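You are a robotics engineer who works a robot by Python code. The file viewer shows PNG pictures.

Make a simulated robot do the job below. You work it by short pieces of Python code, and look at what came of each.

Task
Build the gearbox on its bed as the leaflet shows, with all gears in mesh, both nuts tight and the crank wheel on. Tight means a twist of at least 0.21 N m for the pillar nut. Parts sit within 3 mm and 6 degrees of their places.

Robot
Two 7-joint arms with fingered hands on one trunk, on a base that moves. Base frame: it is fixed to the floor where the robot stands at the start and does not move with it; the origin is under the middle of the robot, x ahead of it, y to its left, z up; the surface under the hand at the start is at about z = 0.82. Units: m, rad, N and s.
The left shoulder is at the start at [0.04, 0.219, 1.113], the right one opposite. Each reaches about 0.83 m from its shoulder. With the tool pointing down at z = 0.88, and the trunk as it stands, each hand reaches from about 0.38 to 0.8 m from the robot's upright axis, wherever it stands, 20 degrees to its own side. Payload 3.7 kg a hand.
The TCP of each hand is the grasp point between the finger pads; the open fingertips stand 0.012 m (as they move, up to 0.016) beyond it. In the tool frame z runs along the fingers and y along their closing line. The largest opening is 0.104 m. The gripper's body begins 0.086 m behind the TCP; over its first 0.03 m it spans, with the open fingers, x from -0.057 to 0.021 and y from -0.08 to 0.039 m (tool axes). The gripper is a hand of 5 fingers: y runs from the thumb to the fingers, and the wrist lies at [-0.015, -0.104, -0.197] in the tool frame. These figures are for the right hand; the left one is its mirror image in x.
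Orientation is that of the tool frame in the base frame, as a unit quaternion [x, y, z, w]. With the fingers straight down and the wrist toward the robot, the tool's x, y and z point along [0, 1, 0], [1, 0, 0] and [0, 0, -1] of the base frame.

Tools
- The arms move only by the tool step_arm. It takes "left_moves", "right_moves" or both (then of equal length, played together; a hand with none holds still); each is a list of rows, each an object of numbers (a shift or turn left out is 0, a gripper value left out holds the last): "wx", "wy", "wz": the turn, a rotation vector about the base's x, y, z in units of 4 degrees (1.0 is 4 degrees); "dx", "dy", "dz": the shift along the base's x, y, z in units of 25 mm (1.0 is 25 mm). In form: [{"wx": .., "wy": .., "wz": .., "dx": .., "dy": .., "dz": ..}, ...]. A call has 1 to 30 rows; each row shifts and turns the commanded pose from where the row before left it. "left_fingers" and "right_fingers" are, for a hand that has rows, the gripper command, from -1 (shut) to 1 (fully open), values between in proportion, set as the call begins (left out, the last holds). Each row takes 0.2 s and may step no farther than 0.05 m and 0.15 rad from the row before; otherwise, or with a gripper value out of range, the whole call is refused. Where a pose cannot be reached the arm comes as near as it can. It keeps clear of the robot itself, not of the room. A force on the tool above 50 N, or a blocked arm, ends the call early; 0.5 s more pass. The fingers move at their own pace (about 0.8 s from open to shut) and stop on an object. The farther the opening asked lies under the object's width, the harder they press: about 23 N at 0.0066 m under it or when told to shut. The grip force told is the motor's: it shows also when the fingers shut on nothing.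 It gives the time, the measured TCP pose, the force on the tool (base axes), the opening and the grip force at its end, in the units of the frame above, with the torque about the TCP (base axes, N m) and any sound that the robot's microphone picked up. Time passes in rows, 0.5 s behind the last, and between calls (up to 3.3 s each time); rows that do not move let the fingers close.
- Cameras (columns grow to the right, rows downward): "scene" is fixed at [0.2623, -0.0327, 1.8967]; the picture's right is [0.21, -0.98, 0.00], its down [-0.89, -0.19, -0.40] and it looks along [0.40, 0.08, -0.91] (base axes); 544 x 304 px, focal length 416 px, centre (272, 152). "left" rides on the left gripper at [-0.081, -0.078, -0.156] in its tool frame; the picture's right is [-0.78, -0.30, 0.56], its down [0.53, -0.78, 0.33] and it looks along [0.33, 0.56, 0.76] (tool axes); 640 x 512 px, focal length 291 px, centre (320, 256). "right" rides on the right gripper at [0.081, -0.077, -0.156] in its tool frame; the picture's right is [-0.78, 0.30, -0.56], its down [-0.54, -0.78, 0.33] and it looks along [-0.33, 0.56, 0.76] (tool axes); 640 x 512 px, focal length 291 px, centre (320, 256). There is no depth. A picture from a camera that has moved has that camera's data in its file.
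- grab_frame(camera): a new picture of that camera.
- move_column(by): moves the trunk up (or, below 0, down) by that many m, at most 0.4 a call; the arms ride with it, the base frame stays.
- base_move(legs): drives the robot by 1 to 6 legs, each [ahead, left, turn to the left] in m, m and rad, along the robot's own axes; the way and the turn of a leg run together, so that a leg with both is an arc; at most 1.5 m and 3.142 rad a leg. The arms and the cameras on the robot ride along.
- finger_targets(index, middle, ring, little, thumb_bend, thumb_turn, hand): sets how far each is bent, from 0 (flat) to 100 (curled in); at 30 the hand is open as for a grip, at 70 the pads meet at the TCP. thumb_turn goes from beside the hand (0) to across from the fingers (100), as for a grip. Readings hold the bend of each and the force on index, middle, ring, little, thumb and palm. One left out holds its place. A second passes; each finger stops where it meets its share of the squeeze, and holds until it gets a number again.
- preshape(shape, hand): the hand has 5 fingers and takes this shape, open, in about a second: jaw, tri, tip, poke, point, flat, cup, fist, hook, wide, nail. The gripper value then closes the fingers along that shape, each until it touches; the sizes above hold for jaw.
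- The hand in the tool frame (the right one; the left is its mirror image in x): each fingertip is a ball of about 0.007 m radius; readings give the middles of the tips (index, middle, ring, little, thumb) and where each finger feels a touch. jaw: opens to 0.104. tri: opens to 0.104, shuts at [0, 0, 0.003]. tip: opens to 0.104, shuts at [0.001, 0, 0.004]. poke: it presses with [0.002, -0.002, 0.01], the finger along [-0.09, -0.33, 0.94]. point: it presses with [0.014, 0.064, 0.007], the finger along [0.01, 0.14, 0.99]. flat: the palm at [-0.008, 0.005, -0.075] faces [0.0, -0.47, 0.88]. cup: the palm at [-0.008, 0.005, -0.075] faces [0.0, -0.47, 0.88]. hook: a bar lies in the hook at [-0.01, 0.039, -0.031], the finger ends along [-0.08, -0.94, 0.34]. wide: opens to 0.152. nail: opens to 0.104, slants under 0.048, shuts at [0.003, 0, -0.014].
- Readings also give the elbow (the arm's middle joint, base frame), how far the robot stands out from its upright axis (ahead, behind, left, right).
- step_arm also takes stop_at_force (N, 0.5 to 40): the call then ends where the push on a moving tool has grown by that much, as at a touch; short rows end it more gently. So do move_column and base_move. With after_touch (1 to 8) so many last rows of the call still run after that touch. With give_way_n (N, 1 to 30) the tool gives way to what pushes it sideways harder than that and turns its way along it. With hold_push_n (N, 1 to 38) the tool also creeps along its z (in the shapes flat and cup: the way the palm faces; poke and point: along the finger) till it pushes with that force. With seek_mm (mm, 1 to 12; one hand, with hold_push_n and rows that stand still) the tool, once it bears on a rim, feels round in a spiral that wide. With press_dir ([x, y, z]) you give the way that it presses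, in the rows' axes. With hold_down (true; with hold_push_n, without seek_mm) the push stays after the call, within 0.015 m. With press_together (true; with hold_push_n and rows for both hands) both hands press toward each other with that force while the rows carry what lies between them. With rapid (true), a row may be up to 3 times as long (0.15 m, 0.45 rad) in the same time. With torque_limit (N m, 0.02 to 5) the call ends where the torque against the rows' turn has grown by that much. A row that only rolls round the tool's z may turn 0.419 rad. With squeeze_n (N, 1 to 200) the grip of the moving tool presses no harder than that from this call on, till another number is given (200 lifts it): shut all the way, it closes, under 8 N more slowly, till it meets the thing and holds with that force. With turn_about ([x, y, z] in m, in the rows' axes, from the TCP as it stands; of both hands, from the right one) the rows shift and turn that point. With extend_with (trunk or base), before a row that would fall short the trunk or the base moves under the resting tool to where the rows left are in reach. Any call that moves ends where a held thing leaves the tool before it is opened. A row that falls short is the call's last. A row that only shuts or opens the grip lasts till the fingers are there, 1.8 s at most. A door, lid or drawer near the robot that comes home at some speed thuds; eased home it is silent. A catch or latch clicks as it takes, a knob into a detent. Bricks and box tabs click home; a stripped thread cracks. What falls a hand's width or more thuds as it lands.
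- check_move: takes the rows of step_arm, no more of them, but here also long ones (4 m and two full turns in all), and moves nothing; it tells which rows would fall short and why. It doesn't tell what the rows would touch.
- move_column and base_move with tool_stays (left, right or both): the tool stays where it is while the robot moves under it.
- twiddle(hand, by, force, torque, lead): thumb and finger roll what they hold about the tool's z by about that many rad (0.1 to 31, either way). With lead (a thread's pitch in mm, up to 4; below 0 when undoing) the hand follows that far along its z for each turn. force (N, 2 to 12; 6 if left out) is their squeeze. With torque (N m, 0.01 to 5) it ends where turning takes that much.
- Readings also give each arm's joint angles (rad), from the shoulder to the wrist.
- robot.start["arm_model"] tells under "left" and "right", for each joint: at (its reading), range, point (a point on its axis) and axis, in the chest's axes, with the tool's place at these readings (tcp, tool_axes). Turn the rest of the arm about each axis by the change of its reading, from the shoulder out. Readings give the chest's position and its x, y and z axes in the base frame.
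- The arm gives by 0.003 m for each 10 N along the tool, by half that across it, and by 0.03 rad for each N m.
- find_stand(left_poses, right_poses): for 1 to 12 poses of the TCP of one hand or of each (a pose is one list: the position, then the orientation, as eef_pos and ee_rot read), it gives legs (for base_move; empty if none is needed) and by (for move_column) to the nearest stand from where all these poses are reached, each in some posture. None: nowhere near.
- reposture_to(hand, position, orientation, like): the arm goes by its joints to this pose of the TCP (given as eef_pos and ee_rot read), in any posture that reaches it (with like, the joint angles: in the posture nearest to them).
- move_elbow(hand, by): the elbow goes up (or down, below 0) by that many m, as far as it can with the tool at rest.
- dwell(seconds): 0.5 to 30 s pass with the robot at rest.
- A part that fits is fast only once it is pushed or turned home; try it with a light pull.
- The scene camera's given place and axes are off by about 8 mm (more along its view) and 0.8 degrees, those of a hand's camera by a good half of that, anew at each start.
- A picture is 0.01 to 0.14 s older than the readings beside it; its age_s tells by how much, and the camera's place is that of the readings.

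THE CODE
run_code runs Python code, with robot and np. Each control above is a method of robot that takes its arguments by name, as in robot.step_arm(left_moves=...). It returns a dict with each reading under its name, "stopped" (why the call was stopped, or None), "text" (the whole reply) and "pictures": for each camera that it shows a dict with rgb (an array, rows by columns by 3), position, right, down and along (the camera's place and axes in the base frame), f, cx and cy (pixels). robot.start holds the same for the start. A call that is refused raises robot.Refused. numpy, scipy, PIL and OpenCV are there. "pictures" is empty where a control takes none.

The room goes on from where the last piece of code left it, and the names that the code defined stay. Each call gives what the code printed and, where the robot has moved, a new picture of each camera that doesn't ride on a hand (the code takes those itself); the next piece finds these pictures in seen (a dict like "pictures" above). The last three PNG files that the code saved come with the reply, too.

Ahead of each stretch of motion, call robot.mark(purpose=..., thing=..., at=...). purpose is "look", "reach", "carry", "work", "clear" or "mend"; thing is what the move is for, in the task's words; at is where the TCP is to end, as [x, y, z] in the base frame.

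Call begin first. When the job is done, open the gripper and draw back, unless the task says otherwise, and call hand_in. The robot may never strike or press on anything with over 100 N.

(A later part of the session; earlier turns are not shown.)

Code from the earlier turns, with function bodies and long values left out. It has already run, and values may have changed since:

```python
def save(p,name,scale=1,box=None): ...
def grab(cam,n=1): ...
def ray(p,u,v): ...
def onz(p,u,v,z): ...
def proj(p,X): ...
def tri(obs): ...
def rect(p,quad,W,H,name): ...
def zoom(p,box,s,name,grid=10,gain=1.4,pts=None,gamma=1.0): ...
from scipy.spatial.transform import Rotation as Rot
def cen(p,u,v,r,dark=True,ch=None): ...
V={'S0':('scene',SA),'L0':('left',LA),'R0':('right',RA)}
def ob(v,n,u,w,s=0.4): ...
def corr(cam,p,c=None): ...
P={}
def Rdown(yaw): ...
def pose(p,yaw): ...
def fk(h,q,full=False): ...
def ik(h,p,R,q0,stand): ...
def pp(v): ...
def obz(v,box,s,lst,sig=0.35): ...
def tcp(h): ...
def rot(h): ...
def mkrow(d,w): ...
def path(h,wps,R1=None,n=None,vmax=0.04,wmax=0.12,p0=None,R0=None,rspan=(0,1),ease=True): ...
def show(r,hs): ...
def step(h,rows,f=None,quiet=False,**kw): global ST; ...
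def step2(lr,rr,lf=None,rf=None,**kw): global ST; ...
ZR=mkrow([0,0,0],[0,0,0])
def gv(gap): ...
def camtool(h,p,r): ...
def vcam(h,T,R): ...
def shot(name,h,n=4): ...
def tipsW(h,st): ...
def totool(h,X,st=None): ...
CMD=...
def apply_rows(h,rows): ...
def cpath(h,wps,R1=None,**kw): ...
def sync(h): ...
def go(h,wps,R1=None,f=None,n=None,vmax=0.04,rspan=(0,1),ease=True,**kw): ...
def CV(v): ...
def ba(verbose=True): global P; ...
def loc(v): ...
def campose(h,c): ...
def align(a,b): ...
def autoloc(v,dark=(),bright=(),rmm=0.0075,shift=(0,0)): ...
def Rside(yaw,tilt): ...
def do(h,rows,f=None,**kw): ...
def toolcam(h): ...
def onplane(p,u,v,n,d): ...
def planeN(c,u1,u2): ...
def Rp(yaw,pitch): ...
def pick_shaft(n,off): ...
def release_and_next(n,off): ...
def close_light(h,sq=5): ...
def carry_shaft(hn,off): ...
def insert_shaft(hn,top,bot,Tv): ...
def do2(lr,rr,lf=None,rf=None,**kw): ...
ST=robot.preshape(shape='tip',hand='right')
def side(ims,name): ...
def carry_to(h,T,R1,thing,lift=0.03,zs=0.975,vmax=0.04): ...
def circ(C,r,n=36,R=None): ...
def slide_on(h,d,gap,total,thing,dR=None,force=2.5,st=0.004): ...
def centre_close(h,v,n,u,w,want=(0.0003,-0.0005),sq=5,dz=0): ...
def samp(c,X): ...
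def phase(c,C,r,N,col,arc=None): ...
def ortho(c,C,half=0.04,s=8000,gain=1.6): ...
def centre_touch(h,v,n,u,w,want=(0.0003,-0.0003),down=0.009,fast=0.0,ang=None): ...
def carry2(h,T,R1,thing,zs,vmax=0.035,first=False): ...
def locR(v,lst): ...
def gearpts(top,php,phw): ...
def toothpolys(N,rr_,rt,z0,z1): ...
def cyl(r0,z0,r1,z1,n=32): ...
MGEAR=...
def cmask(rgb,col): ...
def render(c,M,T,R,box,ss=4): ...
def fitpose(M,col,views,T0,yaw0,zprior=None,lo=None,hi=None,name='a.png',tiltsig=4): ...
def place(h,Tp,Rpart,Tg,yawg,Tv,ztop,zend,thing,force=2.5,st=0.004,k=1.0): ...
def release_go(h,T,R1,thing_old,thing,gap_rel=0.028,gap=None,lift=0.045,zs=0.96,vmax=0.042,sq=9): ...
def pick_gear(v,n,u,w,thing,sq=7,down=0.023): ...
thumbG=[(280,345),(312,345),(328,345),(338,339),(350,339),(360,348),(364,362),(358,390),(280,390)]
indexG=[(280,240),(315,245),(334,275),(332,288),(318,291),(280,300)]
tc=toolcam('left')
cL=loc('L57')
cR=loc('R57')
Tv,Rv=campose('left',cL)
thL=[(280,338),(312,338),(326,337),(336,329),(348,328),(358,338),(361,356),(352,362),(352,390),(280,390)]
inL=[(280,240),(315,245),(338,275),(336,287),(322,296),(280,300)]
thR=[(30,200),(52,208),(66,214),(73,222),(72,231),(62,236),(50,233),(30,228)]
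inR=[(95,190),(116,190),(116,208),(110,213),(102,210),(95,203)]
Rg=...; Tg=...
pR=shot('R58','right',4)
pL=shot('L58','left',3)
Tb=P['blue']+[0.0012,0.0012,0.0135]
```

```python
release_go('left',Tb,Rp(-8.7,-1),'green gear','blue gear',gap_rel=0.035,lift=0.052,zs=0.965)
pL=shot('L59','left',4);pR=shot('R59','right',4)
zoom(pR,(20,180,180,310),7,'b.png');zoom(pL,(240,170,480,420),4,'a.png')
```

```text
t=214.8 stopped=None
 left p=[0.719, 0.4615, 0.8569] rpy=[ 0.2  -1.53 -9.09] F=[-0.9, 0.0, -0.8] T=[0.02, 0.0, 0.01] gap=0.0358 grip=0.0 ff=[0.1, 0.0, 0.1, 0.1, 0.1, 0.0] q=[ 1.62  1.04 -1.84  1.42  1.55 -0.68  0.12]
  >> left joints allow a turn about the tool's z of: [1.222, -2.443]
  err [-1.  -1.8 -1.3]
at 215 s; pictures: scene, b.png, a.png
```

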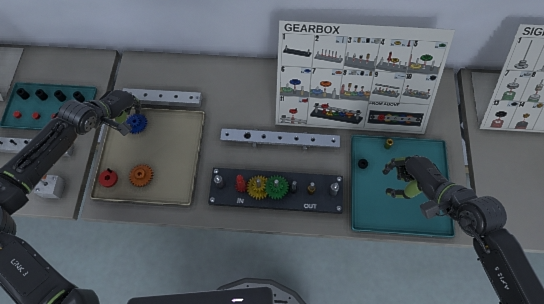

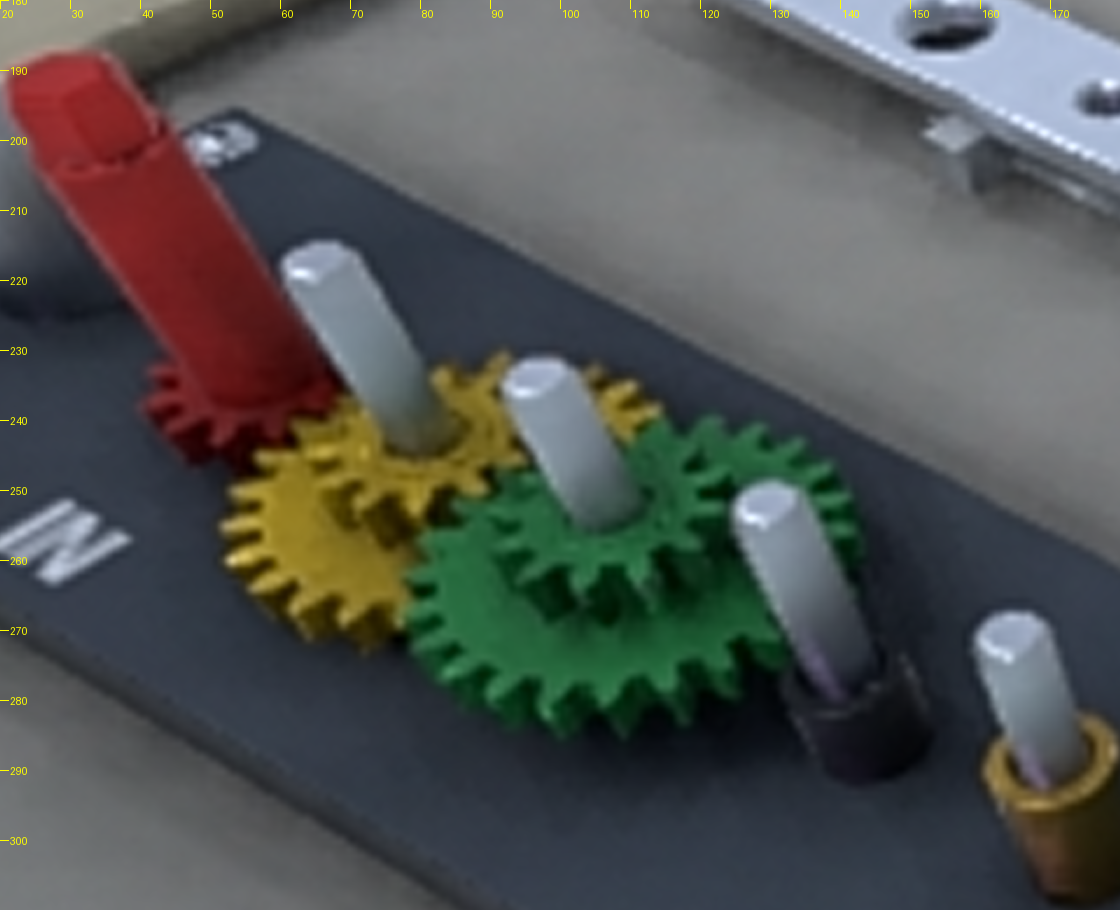

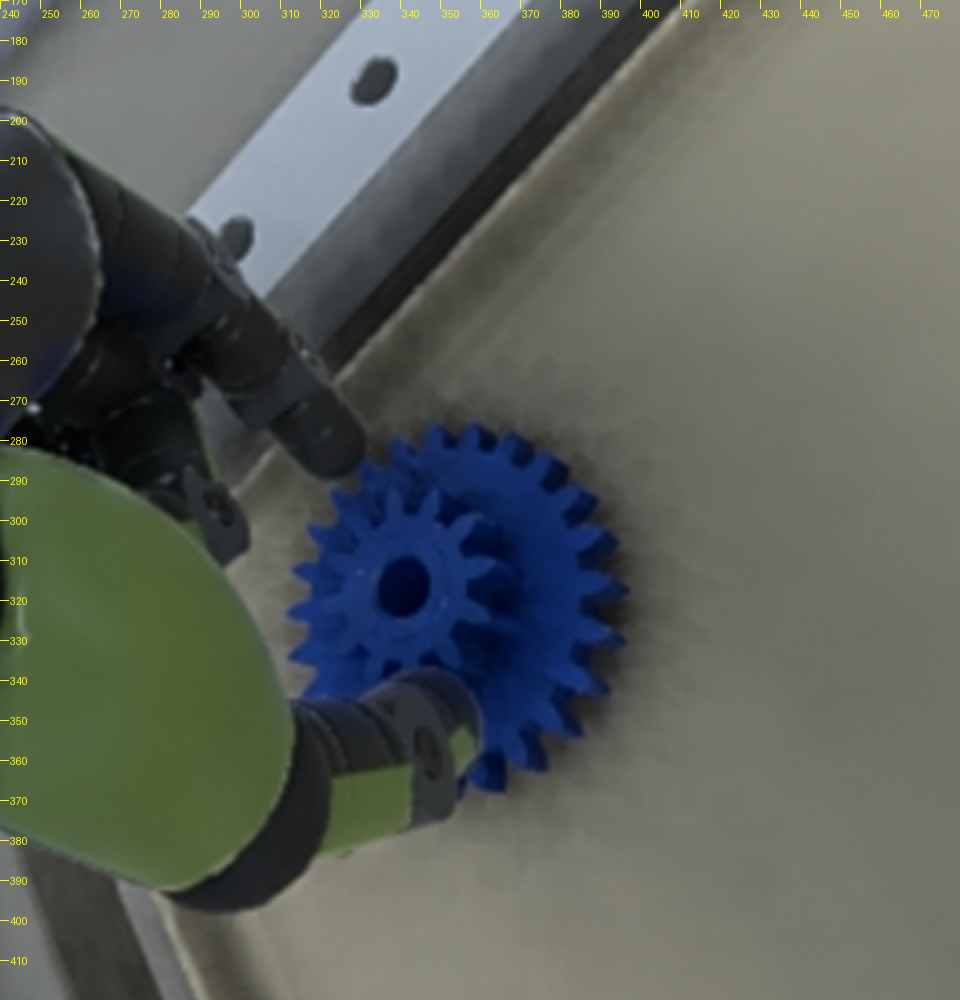

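```python
c=CV('L59');Tv,Rv=campose('left',c);print(Tv.round(4),CMD['left'][0].round(4))
T_,R_,y_=fitpose(MGEAR,'blue',[(c,(300,262,408,380),[thumbG,indexG])],np.array([0.7188,0.4621,0.8240]),13.8,tiltsig=0.3)
top=T_+R_.apply([0,0,0.02]);print('top in tool',Rv.inv().apply(top-Tv).round(4), 'vision yaw',(Rv*Rdown(0).inv()).as_euler('xyz',degrees=True).round(1))
for z in [0.011,0.012,0.013,0.014]: print(onz(tc,240+404/4,170+587/4,z).round(4))
obz('R59',(20,180),7,[('s2',321,259),('s3',543,376),('s4',770,500),('s5',1013,632)])
p=V['R59'][1];ob('R59','bs4',*cen(p,204.5,363.8,8,dark=False),0.3);ob('R59','bs3',*cen(p,250.5,306,7,dark=False),0.3);cR=loc('R59')
Tgr,Rgr,ygr=fitpose(MGEAR,'green',[(cR,(70,232,150,292),[[(90,228),(104,228),(114,254),(102,258)],[(123,246),(137,246),(148,278),(150,295),(130,295),(130,272)]])],np.r_[P['s3'][:2],0.8512],7.0,tiltsig=0.3,name='b.png')
print(phase(cR,np.r_[P['s3'][:2],0.8712],[0.014,0.015,0.016],12,'green',arc=(240,70)))
```

```text
[0.7186 0.4627 0.8585] [0.72   0.4633 0.8582]
fit [0.7198 0.4634 0.824 ] tilt xy [-0.1  0.1] yaw 13.8 cost 23.1 it 4
top in tool [0.0008 0.0007 0.0146] vision yaw [ 0.1 -1.4 -9.1]
[-0.0015 -0.0015  0.011 ]
[-0.001  -0.0011  0.012 ]
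[-0.0005 -0.0007  0.013 ]
[-0.0001 -0.0002  0.014 ]
R59 loc [ 0.2  0.2 -0.2  0.9 -1.5 -3.2] res {'s2': 0.1, 's3': 0.3, 's4': 0.2, 's5': 0.1, 'bs4': 0.2, 'bs3': 0.1}
fit [0.5986 0.0272 0.8549] tilt xy [ 0.1 -0.1] yaw 5.3 cost 20.3 it 8
(np.float64(10.883253902449253), np.float64(4.409300945078573))
at 215 s; pictures: a.png, b.png
```

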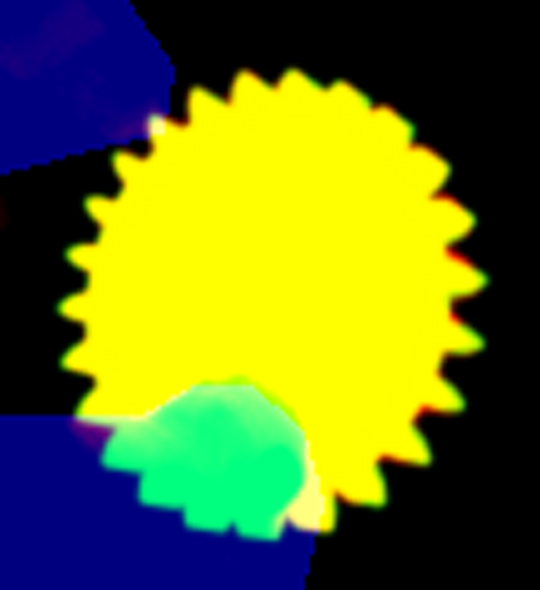

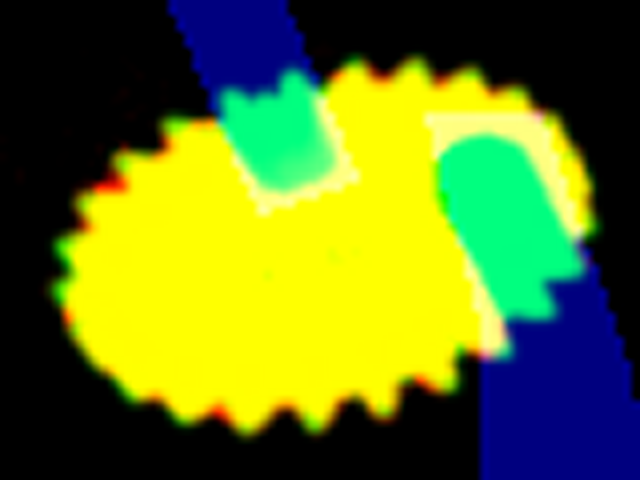

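```python
robot.mark(purpose='reach',thing='blue gear',at=(CMD['left'][0]-[0,0,0.012]).tolist())
do('left',[mkrow([0,0,-0.004],[0,0,0])]*2+[mkrow([0,0,-0.002],[0,0,0])]*2,stop_at_force=2.0)
do('left',[ZR],-1,squeeze_n=7)
pL=shot('L60','left',2);zoom(pL,(270,240,420,390),6,'a.png')
```

```text
t=216.0 stopped=None
 left p=[0.7186, 0.4617, 0.8461] rpy=[ 0.2  -1.53 -8.92] F=[-0.4, 0.0, 0.0] T=[-0.02, 0.02, -0.02] gap=0.0358 grip=0.1 ff=[0.0, 0.1, 0.0, 0.0, 0.1, 0.0] q=[ 1.6   1.04 -1.84  1.41  1.54 -0.66  0.12]
  >> left joints allow a turn about the tool's z of: [1.222, -2.443]
  err [-1.4 -1.6 -0.1]
t=217.1 stopped=None
 left p=[0.7186, 0.4615, 0.8464] rpy=[ 0.2  -1.53 -8.92] F=[0.2, -0.6, 0.1] T=[0.02, 0.03, -0.02] gap=0.0264 grip=8.2 ff=[7.6, 0.0, 0.0, 0.0, 7.3, 0.0] q=[ 1.6   1.04 -1.84  1.41  1.54 -0.66  0.12]
  >> left_mean force: [0.06, -0.01, 0.09]
  >> left_touch: [[0.0007, 0.0191, 0.0036], -, -, -, [0.0001, -0.0166, 0.0041]]
  >> right_mean force: [0.14, -0.26, -0.02]
  >> left joints allow a turn about the tool's z of: [1.222, -2.443]
  err [-1.4 -1.8  0.2]
at 217 s; pictures: scene, a.png
```

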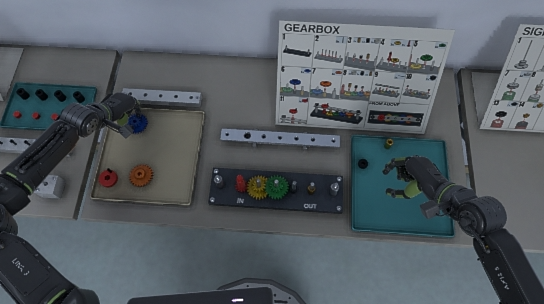

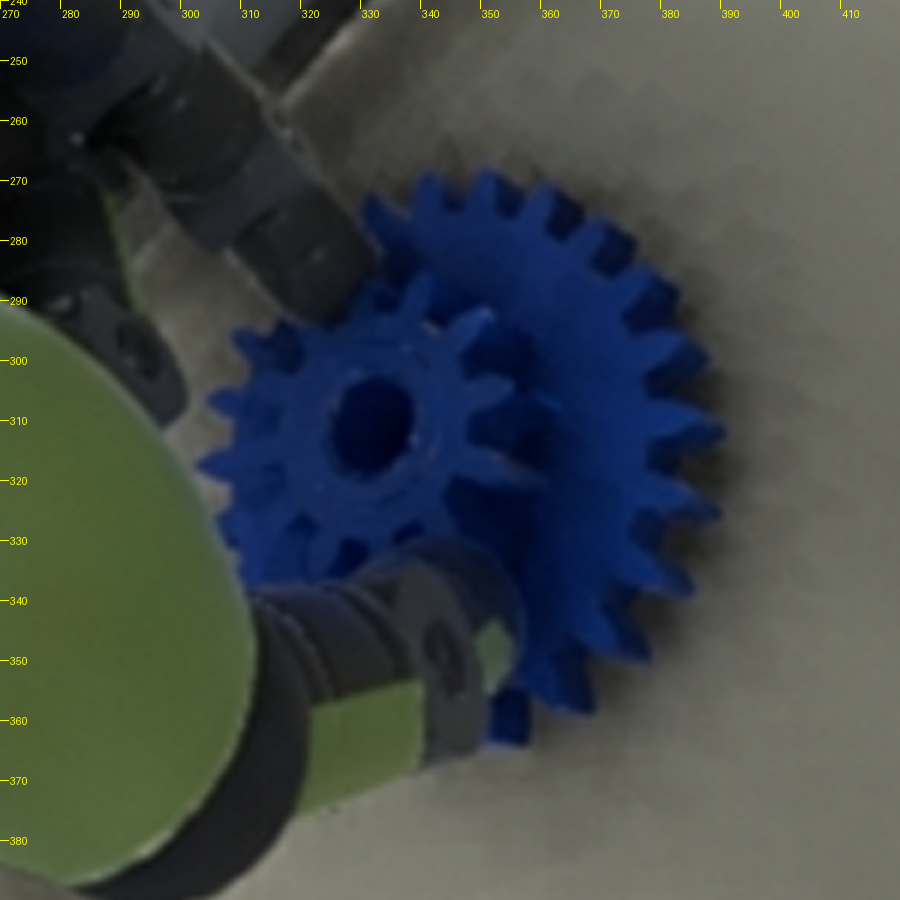

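```python
carry2('left',P['s4']+[0.0012,0.002,0.030],Rp(-10.5,-1.3),'blue gear',0.975,first=True)
pL=shot('L61','left',4);pR=shot('R61','right',4)
cL=CV('L61');cR=CV('R61')
zoom(pL,(280,120,640,400),3.5,'a.png',grid=20,pts=[proj(cL,P[n]) for n in P if n in ['bs2','bs3','bs4','bs1','p2','b2','b3','b4','b5','b6','s4','s5']])
zoom(pR,(40,180,230,320),6.5,'b.png')
```

```text
t=218.7 stopped=stopped in row 6 (left hand): the held thing left the tool; the commanded pose is now the measured one
 left p=[0.7191, 0.4623, 0.8671] rpy=[ 0.13 -1.62 -8.92] F=[0.6, -0.6, -0.8] T=[0.03, 0.02, -0.01] gap=0.0076 grip=0.0 ff=[0.1, 0.1, 0.0, 0.0, 0.0, 0.1] q=[ 1.64  1.04 -1.84  1.42  1.56 -0.7   0.12]
  >> left joints allow a turn about the tool's z of: [1.222, -2.443]
  >> stopped in row 6 (left hand): the held thing left the tool; the commanded pose is now the measured one
  err [-0.9 -1.  -0.1]
[-0.0012, 0.0119, 0.0041] [0.0003, -0.0102, 0.0035]
at 219 s; pictures: scene, a.png, b.png
```

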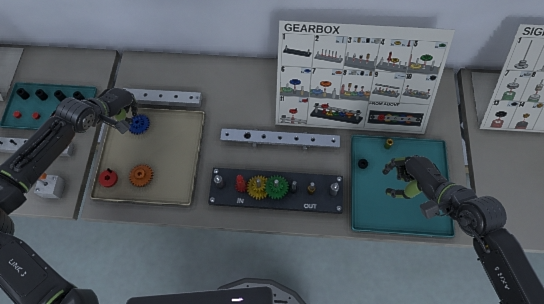

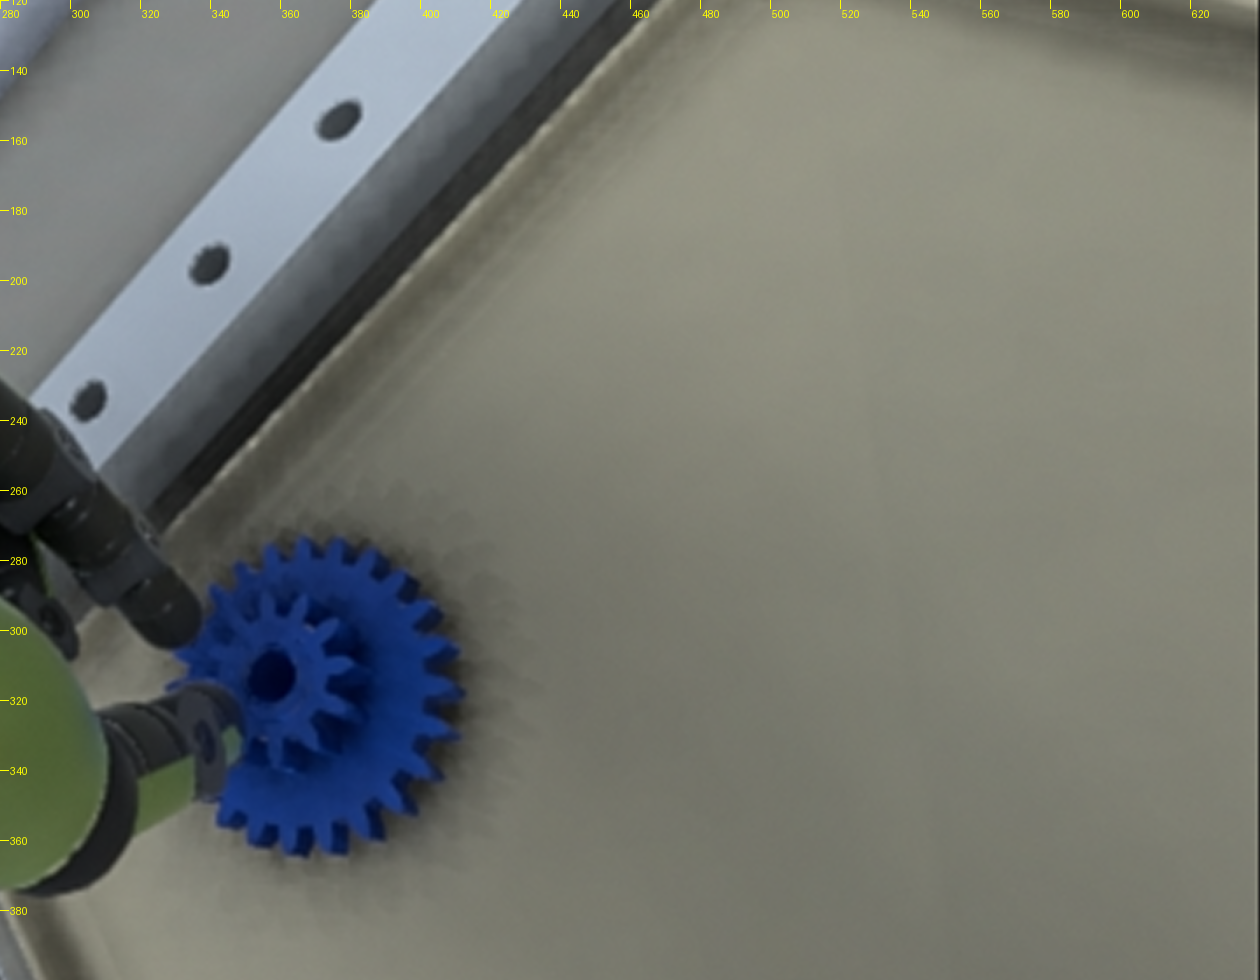

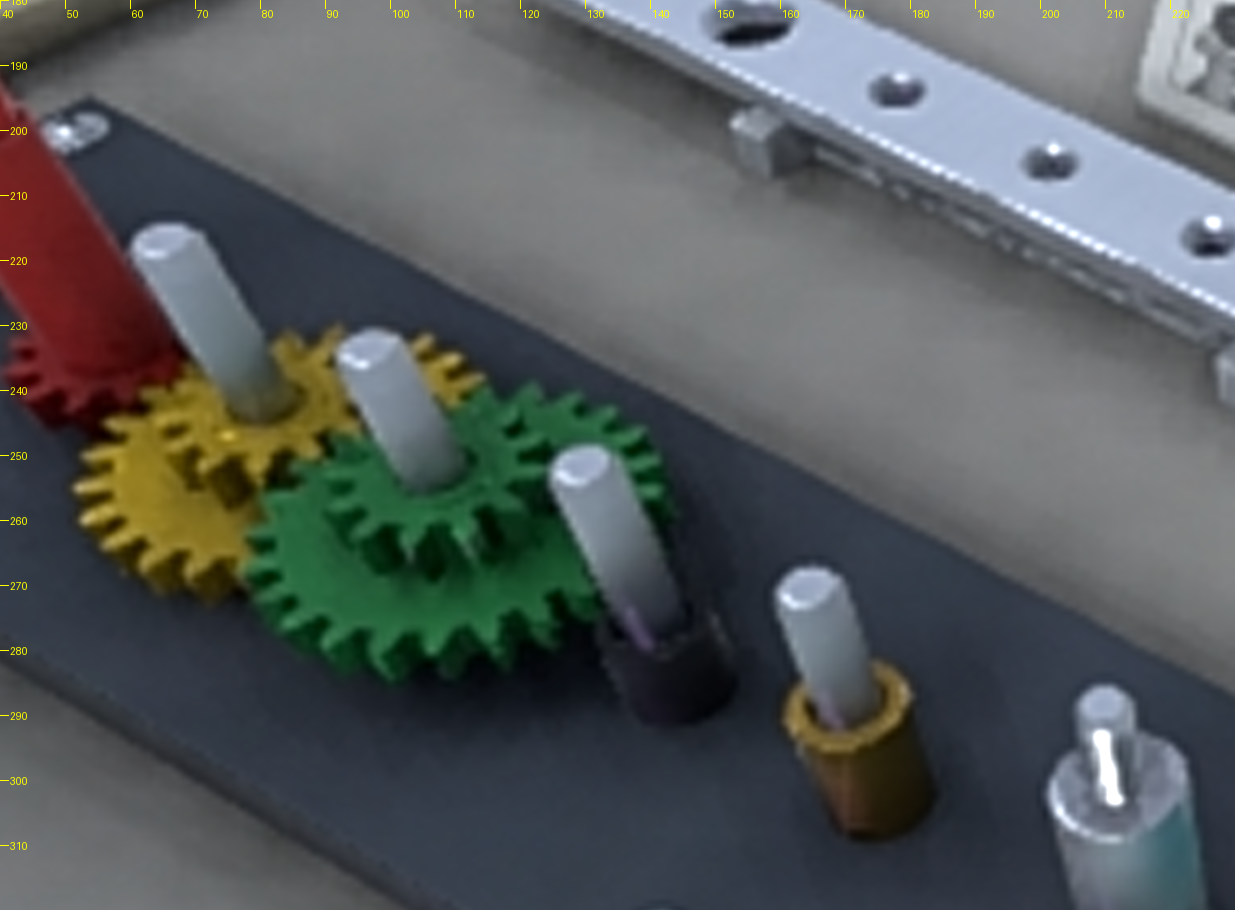

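```python
c=CV('L61');Tv,Rv=campose('left',c);print(Tv.round(4),CMD['left'][0].round(4))
th=[(280,320),(322,320),(335,314),(346,316),(352,326),(350,340),(342,352),(280,360)];ix=[(290,250),(320,265),(340,292),(338,304),(328,308),(300,300)]
T_,R_,y_=fitpose(MGEAR,'blue',[(c,(315,262,425,378),[th,ix])],np.array([0.7200,0.4530,0.8240]),13.8,tiltsig=0.3)
top=T_+R_.apply([0,0,0.02]);print('top in tool',Rv.inv().apply(top-Tv).round(4), 'vision yaw',(Rv*Rdown(0).inv()).as_euler('xyz',degrees=True).round(1))
u=(280+273/3.5,120+675/3.5)
for z in [0.842,0.843,0.844]: print(onz(c,*u,z).round(4))
B=onz(c,*u,0.8432);print(phase(c,B,[0.0135,0.015,0.016],12,'blue'))
# compare the earlier pictures: bore pixel with the green gear held deep, and the blue one held shallow
for nm,px in [('green held',(240+368/4,220+361/4)),('green touch',(334.5,313.5)),('blue held',(270+372/6,240+425/6))]:
    print(nm,[onz(tc,*px,z).round(4).tolist() for z in (0.0,0.002)])
```

```text
[0.7179 0.4637 0.8682] [0.72   0.4633 0.8672]
fit [0.719  0.4552 0.822 ] tilt xy [-0.1  0.2] yaw 20.1 cost 267.4 it 13
top in tool [-0.0083  0.0019  0.0262] vision yaw [ 0.2 -1.3 -9.1]
[0.7186 0.456  0.842 ]
[0.7181 0.4557 0.843 ]
[0.7176 0.4554 0.844 ]
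(np.float64(0.8041241156885991), np.float64(4.646341257352999))
green held [[-0.0023, 0.0004, 0.0], [-0.0013, 0.0014, 0.002]]
green touch [[-0.0031, -0.0023, 0.0], [-0.0022, -0.0014, 0.002]]
blue held [[-0.0021, 0.0001, 0.0], [-0.0011, 0.0011, 0.002]]
at 219 s; pictures: a.png
```

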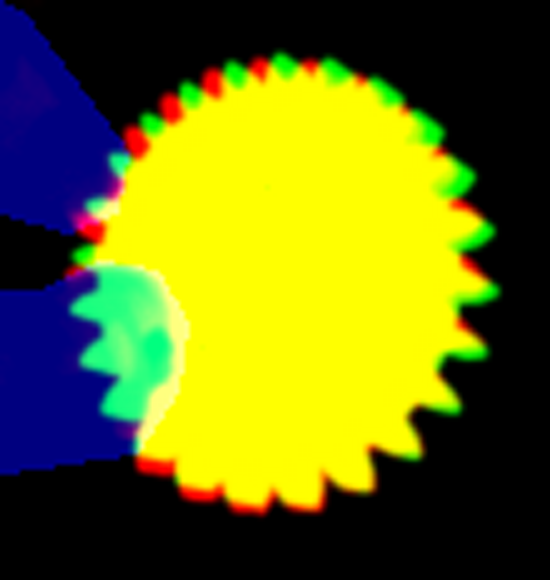

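```python
for y0 in (8.3,11.):
    T_,R_,y_=fitpose(MGEAR,'blue',[(c,(315,262,425,378),[th,ix])],np.array([0.7184,0.4558,0.8230]),y0,tiltsig=(0.3 if y0<10 else 3),name='a.png' if y0<10 else 'b.png')
    top=T_+R_.apply([0,0,0.02]);print('top in tool',Rv.inv().apply(top-Tv).round(4),(top-Tv).round(4))
ortho(c,B,0.04,8000,2.2).save('c.png')
```

```text
fit [0.7182 0.4561 0.8242] tilt xy [-0.1  0.1] yaw 8.9 cost 24.9 it 3
top in tool [-0.0075  0.001   0.024 ] [ 0.0004 -0.0075 -0.024 ]
fit [0.7181 0.456  0.8243] tilt xy [-0.8  0.8] yaw 8.9 cost 23.0 it 5
top in tool [-0.0073  0.0011  0.0239] [ 0.0005 -0.0074 -0.0239]
at 219 s; pictures: a.png, b.png, c.png
```

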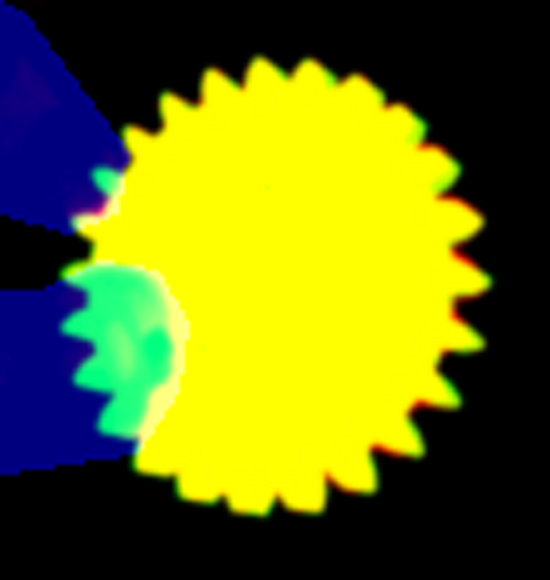

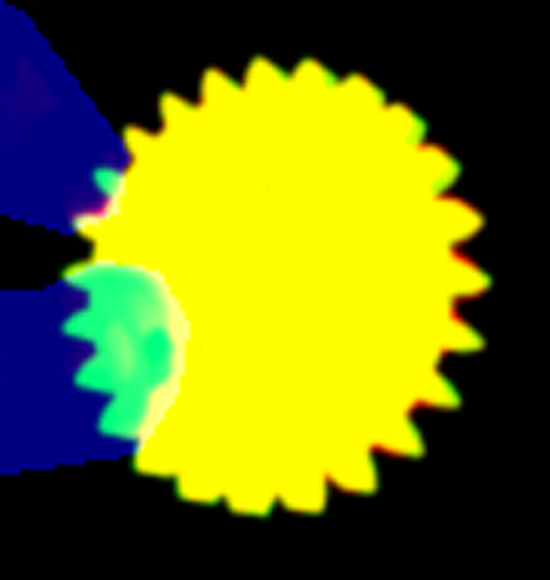

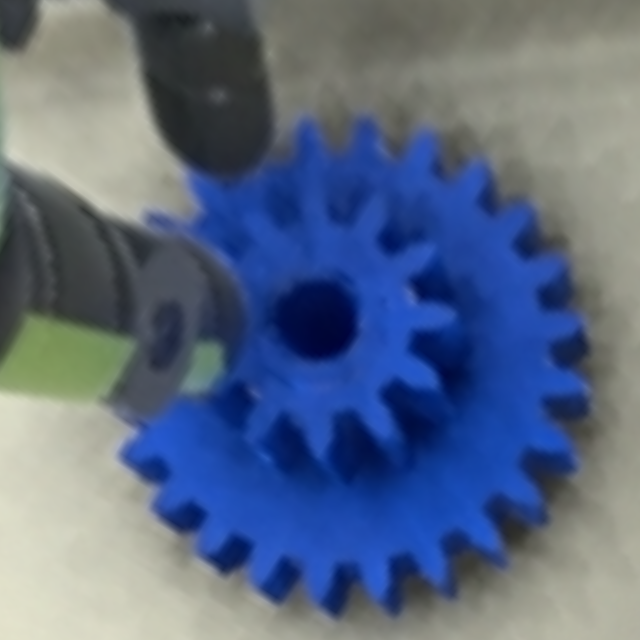

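```python
c0=CMD['left'][0].copy();T=c0+[0.0003,-0.0075,-0.0245]
robot.mark(purpose='mend',thing='blue gear',at=T.tolist())
rows=cpath('left',[c0+[0.0003,-0.0075,-0.008]],Rp(-13.3,-1),n=3)+[mkrow([0,0,-0.004],[0,0,0])]*2+[mkrow([0,0,-0.0017],[0,0,0])]*5
do('left',rows,gv(0.035),squeeze_n=7,stop_at_force=1.8)
pL=shot('L62','left',3);zoom(pL,(270,240,420,390),6,'a.png')
```

```text
t=221.4 stopped=stopped in row 10 (left hand): the force on the tool changed by as much as was asked; the commanded pose now lies on the row's line, as far along as the tool got
 left p=[0.7187, 0.4543, 0.8457] rpy=[  0.15  -1.29 -13.49] F=[1.0, -0.4, 0.3] T=[0.02, 0.0, 0.0] gap=0.0344 grip=0.1 ff=[0.1, 0.0, 0.0, 0.1, 0.4, 0.0] q=[ 1.57  1.03 -1.81  1.39  1.62 -0.66 -0.01]
  >> left_touch: [-, -, -, -, [0.0008, -0.028, 0.0123]]
  >> left joints allow a turn about the tool's z of: [1.047, -2.618]
  >> stopped in row 10 (left hand): the force on the tool changed by as much as was asked; the commanded pose now lies on the row's line, as far along as the tool got
  err [-1.6 -1.5 -0. ]
at 221 s; pictures: scene, a.png
```

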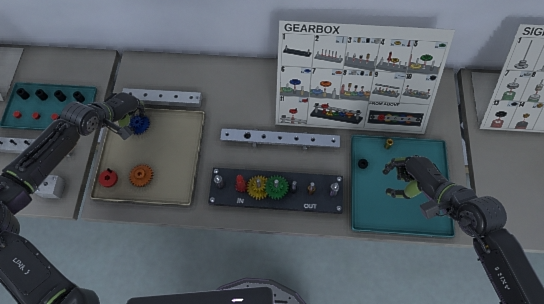

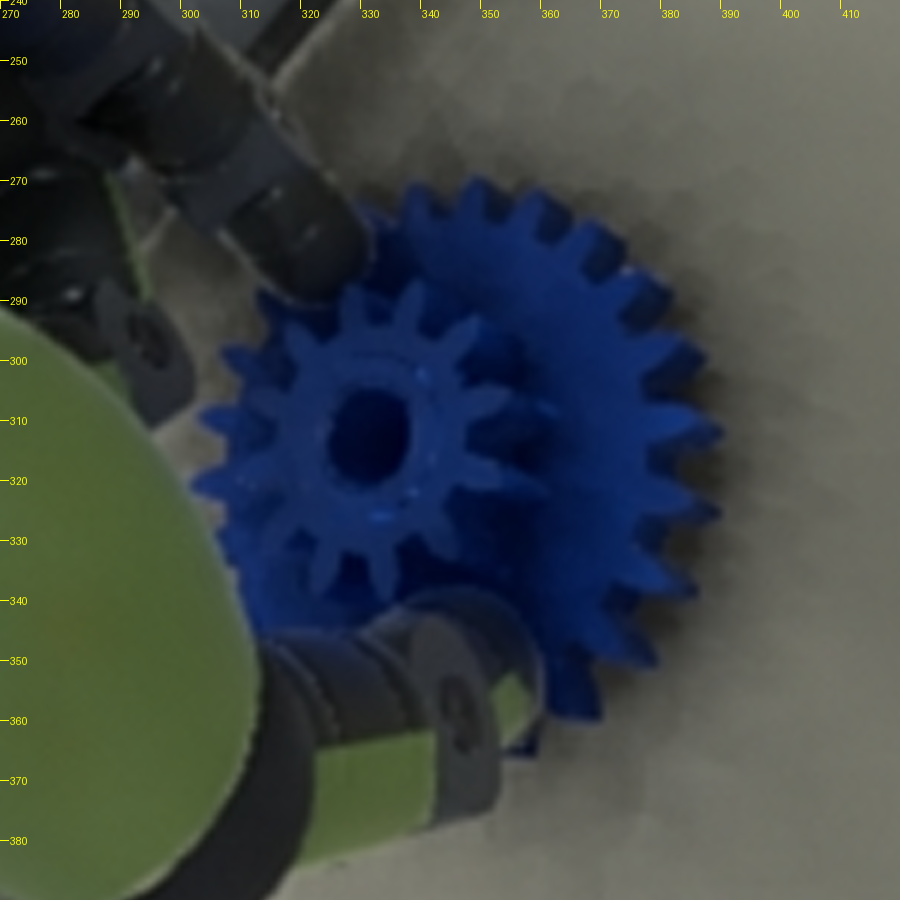

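```python
do('left',[mkrow([0,0,-0.0014],[0,0,0])])
do('left',[ZR],-1,squeeze_n=7)
print(ST['left_fingertips'])
pL=shot('L63','left',3);zoom(pL,(270,240,420,390),6,'a.png')
```

```text
t=222.1 stopped=None
 left p=[0.7186, 0.4551, 0.8444] rpy=[  0.15  -1.29 -13.49] F=[-0.3, -0.2, 2.5] T=[0.04, 0.03, -0.04] gap=0.0342 grip=0.0 ff=[0.7, 0.0, 0.1, 0.0, 1.6, 0.0] q=[ 1.57  1.02 -1.81  1.38  1.62 -0.66 -0.01]
  >> left_touch: [[-0.0023, 0.0259, 0.0121], -, -, -, [0.0, -0.0284, 0.0123]]
  >> left joints allow a turn about the tool's z of: [1.047, -2.618]
  err [-1.7 -0.7  0.1]
t=222.8 stopped=None
 left p=[0.7183, 0.4555, 0.8445] rpy=[  0.06  -1.22 -13.49] F=[-0.6, 1.0, 3.4] T=[-0.03, 0.06, 0.03] gap=0.0292 grip=7.1 ff=[4.2, 0.1, 0.0, 0.1, 5.4, 0.0] q=[ 1.57  1.02 -1.81  1.38  1.62 -0.66 -0.02]
  >> left_mean force: [-0.13, 0.01, 2.56]
  >> left_touch: [[-0.0002, 0.0179, 0.0061], -, -, -, [-0.0011, -0.0211, 0.0071]]
  >> right_mean force: [0.05, -0.15, 0.1]
  >> left joints allow a turn about the tool's z of: [1.047, -2.618]
  err [-2.  -0.3  0.2]
[[0.0, 0.0207, 0.0038], [0.0087, -0.0038, -0.0473], [0.0256, -0.0073, -0.0555], [0.0366, -0.0078, -0.0615], [0.0, -0.0226, 0.0023]]
at 223 s; pictures: scene, a.png
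```

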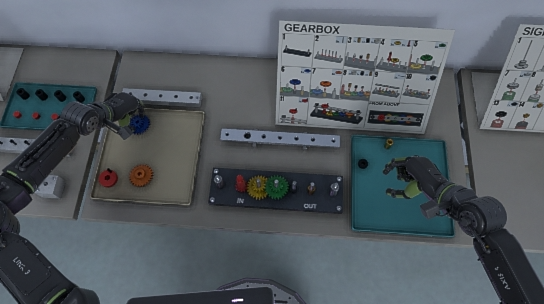

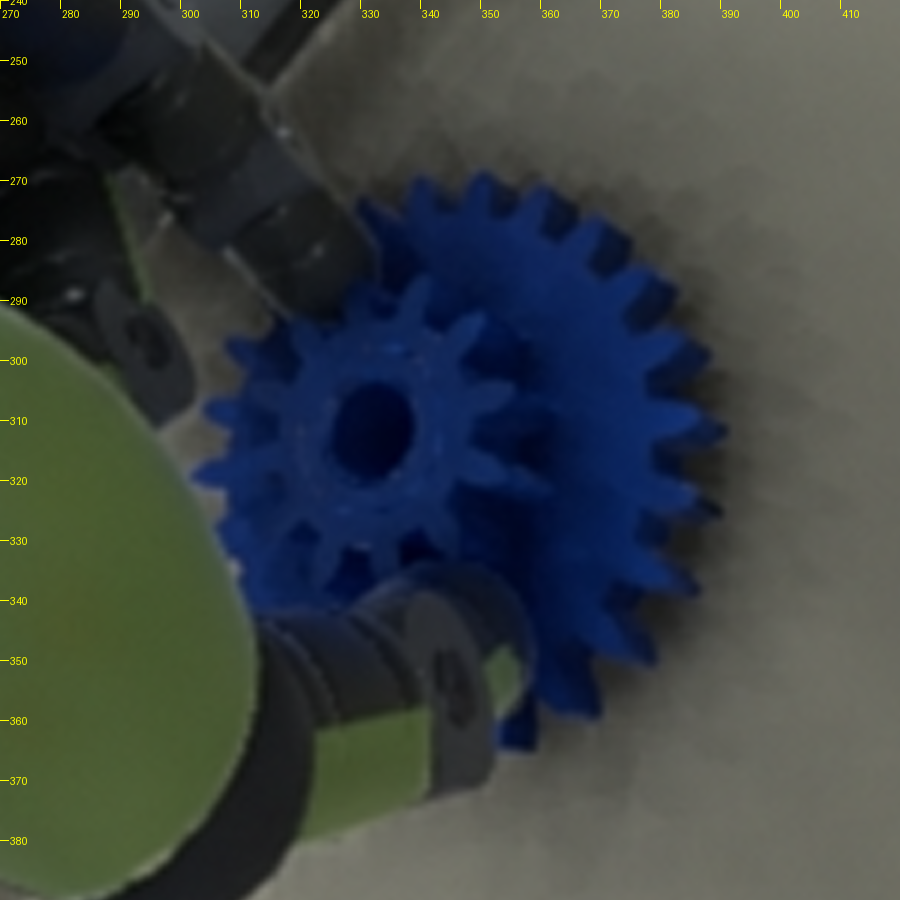

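```python
carry2('left',P['s4']+[0.0012,0.002,0.030],Rp(-10.3,-1.3),'blue gear',0.975,first=True)
pL=shot('L64','left',4);pR=shot('R64','right',4)
cL=CV('L64');cR=CV('R64')
zoom(pL,(280,120,640,400),3.5,'a.png',grid=20,pts=[proj(cL,P[n]) for n in P if n in ['bs2','bs3','bs4','bs1','p2','b2','b3','b4','b5','b6','s4','s5']])
zoom(pR,(40,180,230,320),6.5,'b.png')
```

```text
t=229.1 stopped=None
 left p=[0.6049, -0.0147, 0.9304] rpy=[  0.42  -1.83 -10.72] F=[-0.3, -0.3, -0.7] T=[0.01, 0.0, -0.01] gap=0.0266 grip=3.1 ff=[4.4, 0.0, 0.1, 0.0, 3.6, 0.0] q=[ 1.82  0.1  -1.76  1.9   1.06 -1.31  1.61]
  >> left_touch: [[-0.0004, 0.0175, 0.0045], -, -, -, [-0.0001, -0.0174, 0.0027]]
  >> left joints allow a turn about the tool's z of: [3.142, -1.745]
  err [-1.9 -1.9 -0.4]
[0.0, 0.0207, 0.0038] [0.0001, -0.0213, 0.0035]
at 229 s; pictures: scene, a.png, b.png
```

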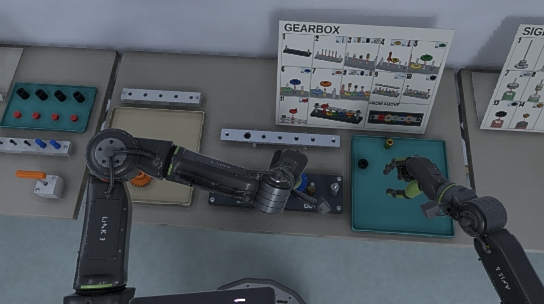

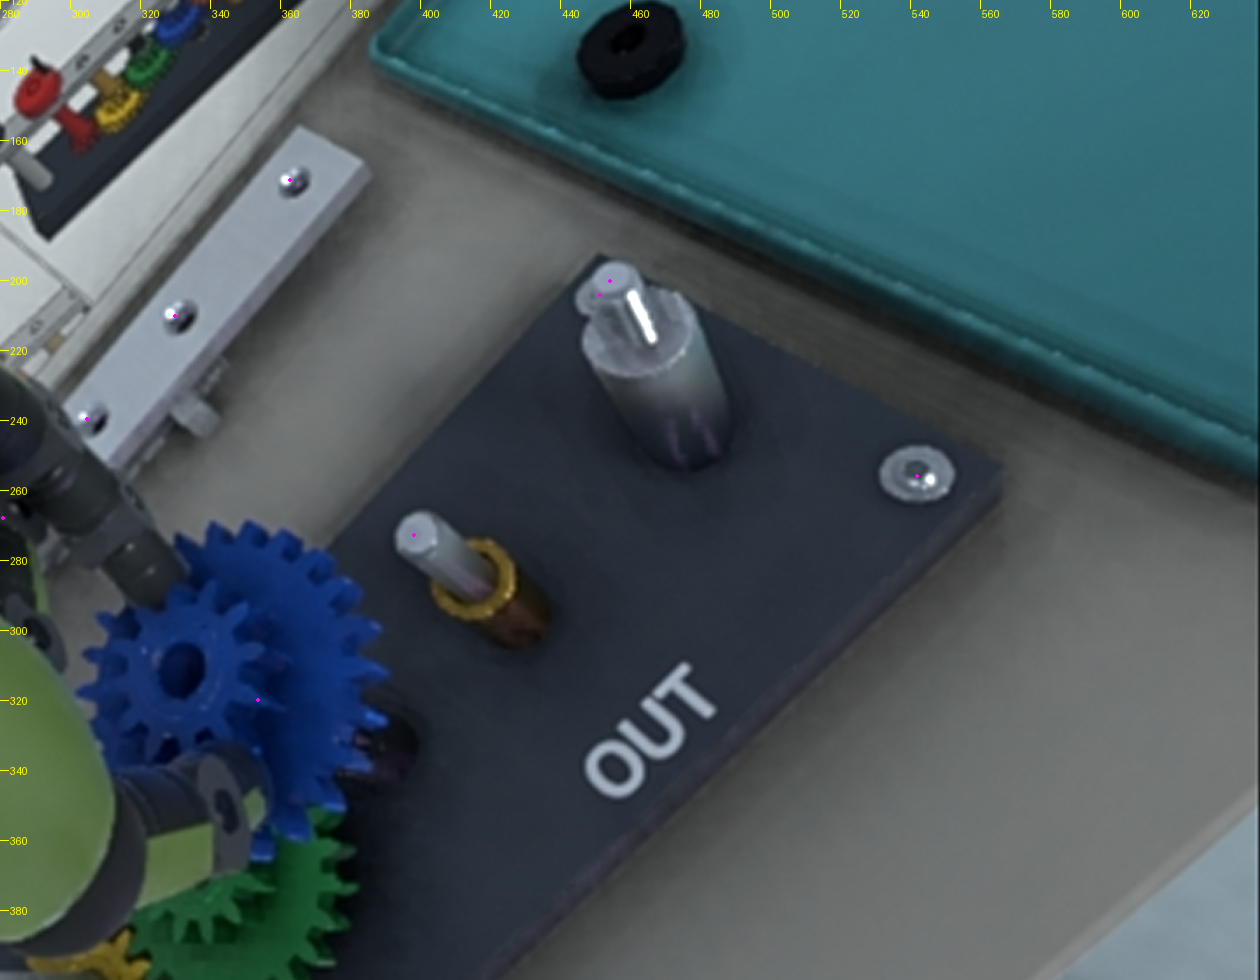

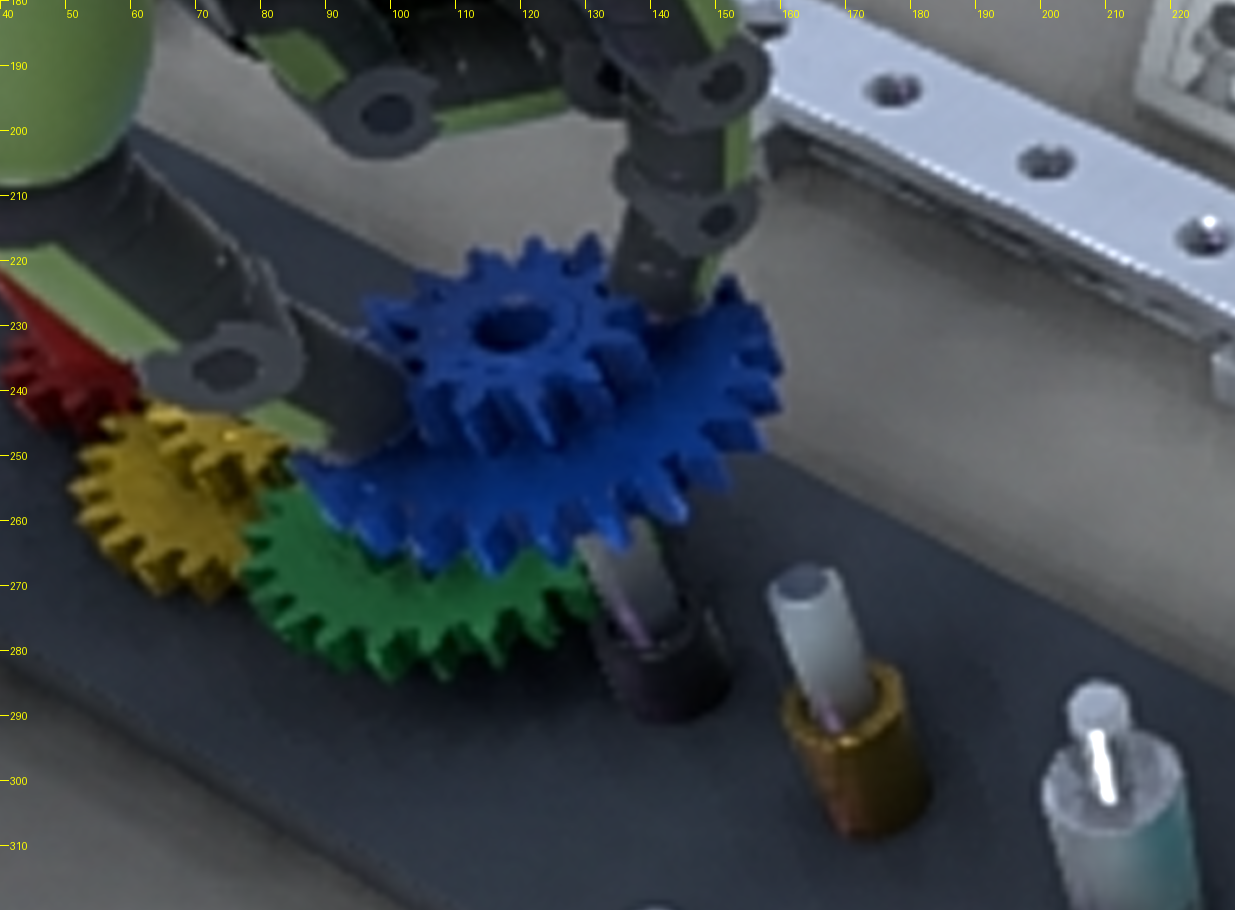

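```python
obz('L64',(280,120),3.5,[('s5',417,535),('p2',614,281),('bs4',917,474),('b6',294,181),('b5',179,317)],0.4)
cL=loc('L64');Tv,Rv=campose('left',cL);print('Tv',Tv.round(4),(CMD['left'][0]-Tv).round(4))
obz('R64',(40,180),6.5,[('s5',803,583),('p2',1099,704),('b2',893,90),('b3',1047,162)],0.4)
def locRb(v):
    p=V[v][1];ob(v,'bs4',*cen(p,204,363.8,8,dark=False),0.3);ob(v,'bs3',*cen(p,250,306,7,dark=False),0.3);return loc(v)
cR=locRb('R64')
X=tri([(cL,280+182/3.5,120+670/3.5),(cR,40+511/6.5,180+328/6.5)]);print(X,P['s4'])
thR=[(60,215),(85,224),(100,232),(105,241),(101,249),(92,252),(84,250),(60,245)]
inR=[(132,200),(153,200),(152,222),(147,230),(138,229),(133,222)]
Tg,Rg,yg=fitpose(MGEAR,'blue',[(cL,(295,260,400,372),[thL,inL]),(cR,(76,208,168,274),[thR,inR])],X[0]-[0,0,0.02],12.0)
print('top',(Tg+Rg.apply([0,0,0.02])).round(4))
print('green',phase(cL,np.r_[P['s3'][:2],0.8612],[0.029,0.030,0.031],24,'green',arc=(200,50)),phase(cR,np.r_[P['s3'][:2],0.8612],[0.029,0.030,0.031],24,'green',arc=(215,50)))
```

```text
L64 loc [-0.8  0.2 -1.1  0.6 -1.   0.8] res {'s5': 0.4, 'p2': 0.4, 'bs4': 0.6, 'b6': 0.3, 'b5': 0.3}
Tv [ 0.6048 -0.0132  0.9319] [ 0.002   0.0004 -0.0011]
R64 loc [ 0.1  0.5 -0.3  0.5  0.5  0.4] res {'s5': 0.3, 'p2': 0.3, 'b2': 0.3, 'b3': 0.2, 'bs4': 0.1, 'bs3': 0.2}
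(array([ 0.60508591, -0.01449996,  0.93038781]), [array([0., 0.]), array([ 0., -0.])]) [ 0.60560356 -0.01482621  0.90080634]
fit [ 0.6055 -0.0146  0.9108] tilt xy [-0.3 -2. ] yaw 11.3 cost 98.7 it 6
top [ 0.6048 -0.0145  0.9308]
green (np.float64(5.499962685176075), np.float64(5.326646046132541)) (np.float64(5.344347033625751), np.float64(4.117890713821078))
at 229 s; pictures: a.png
```

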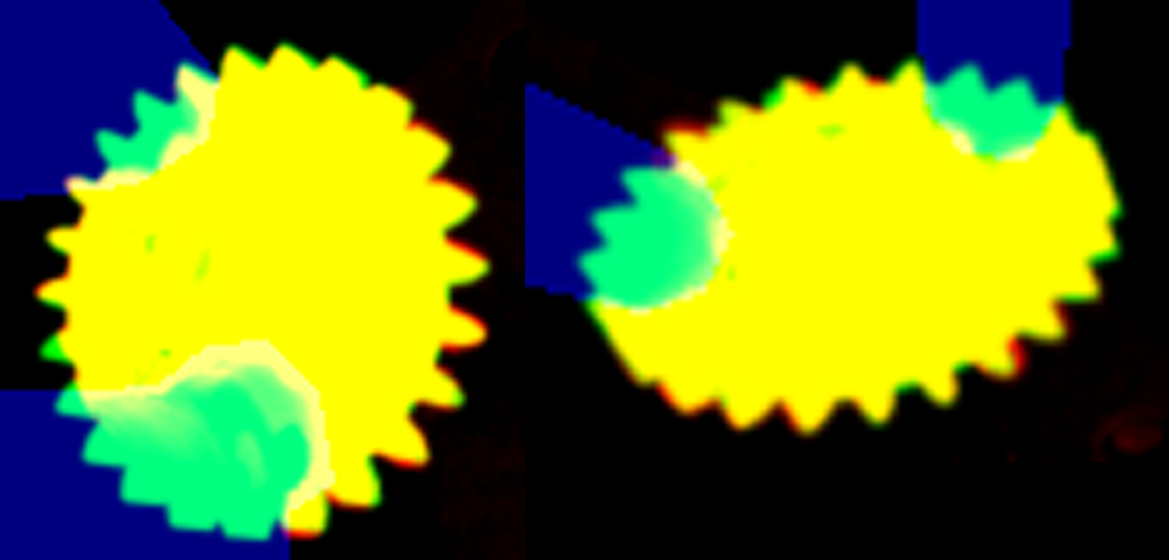

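```python
zb=place('left',np.array([0.6056,-0.0146,0.9106]),Rot.from_euler('zxy',[11.3,-0.3,-1.7],degrees=True),P['s4'],11.9,Tv,0.9008,0.8612,'blue gear',force=2.2)
pR=shot('R65','right',4);pL=shot('L65','left',3)
zoom(pR,(40,200,200,320),7,'b.png');zoom(pL,(240,220,480,420),4,'a.png')
```

```text
t=232.5 stopped=stopped in row 13 (left hand): the force on the tool changed by as much as was asked; the commanded pose now lies on the row's line, as far along as the tool got
 left p=[0.6061, -0.0154, 0.8816] rpy=[  0.43  -0.21 -10.07] F=[-0.9, 1.1, 0.7] T=[-0.02, 0.01, 0.0] gap=0.0266 grip=3.8 ff=[5.6, 0.0, 0.0, 0.0, 4.9, 0.0] q=[ 1.73  0.07 -1.84  1.86  0.97 -1.28  1.66]
  >> left_touch: [[-0.0003, 0.0182, 0.0052], -, -, -, [-0.0012, -0.0183, 0.0046]]
  >> left joints allow a turn about the tool's z of: [3.142, -1.745]
  >> stopped in row 13 (left hand): the force on the tool changed by as much as was asked; the commanded pose now lies on the row's line, as far along as the tool got
  err [-1.3 -2.2 -0. ]
part bottom at 0.8614 aim 0.8612
at 233 s; pictures: scene, b.png, a.png
```

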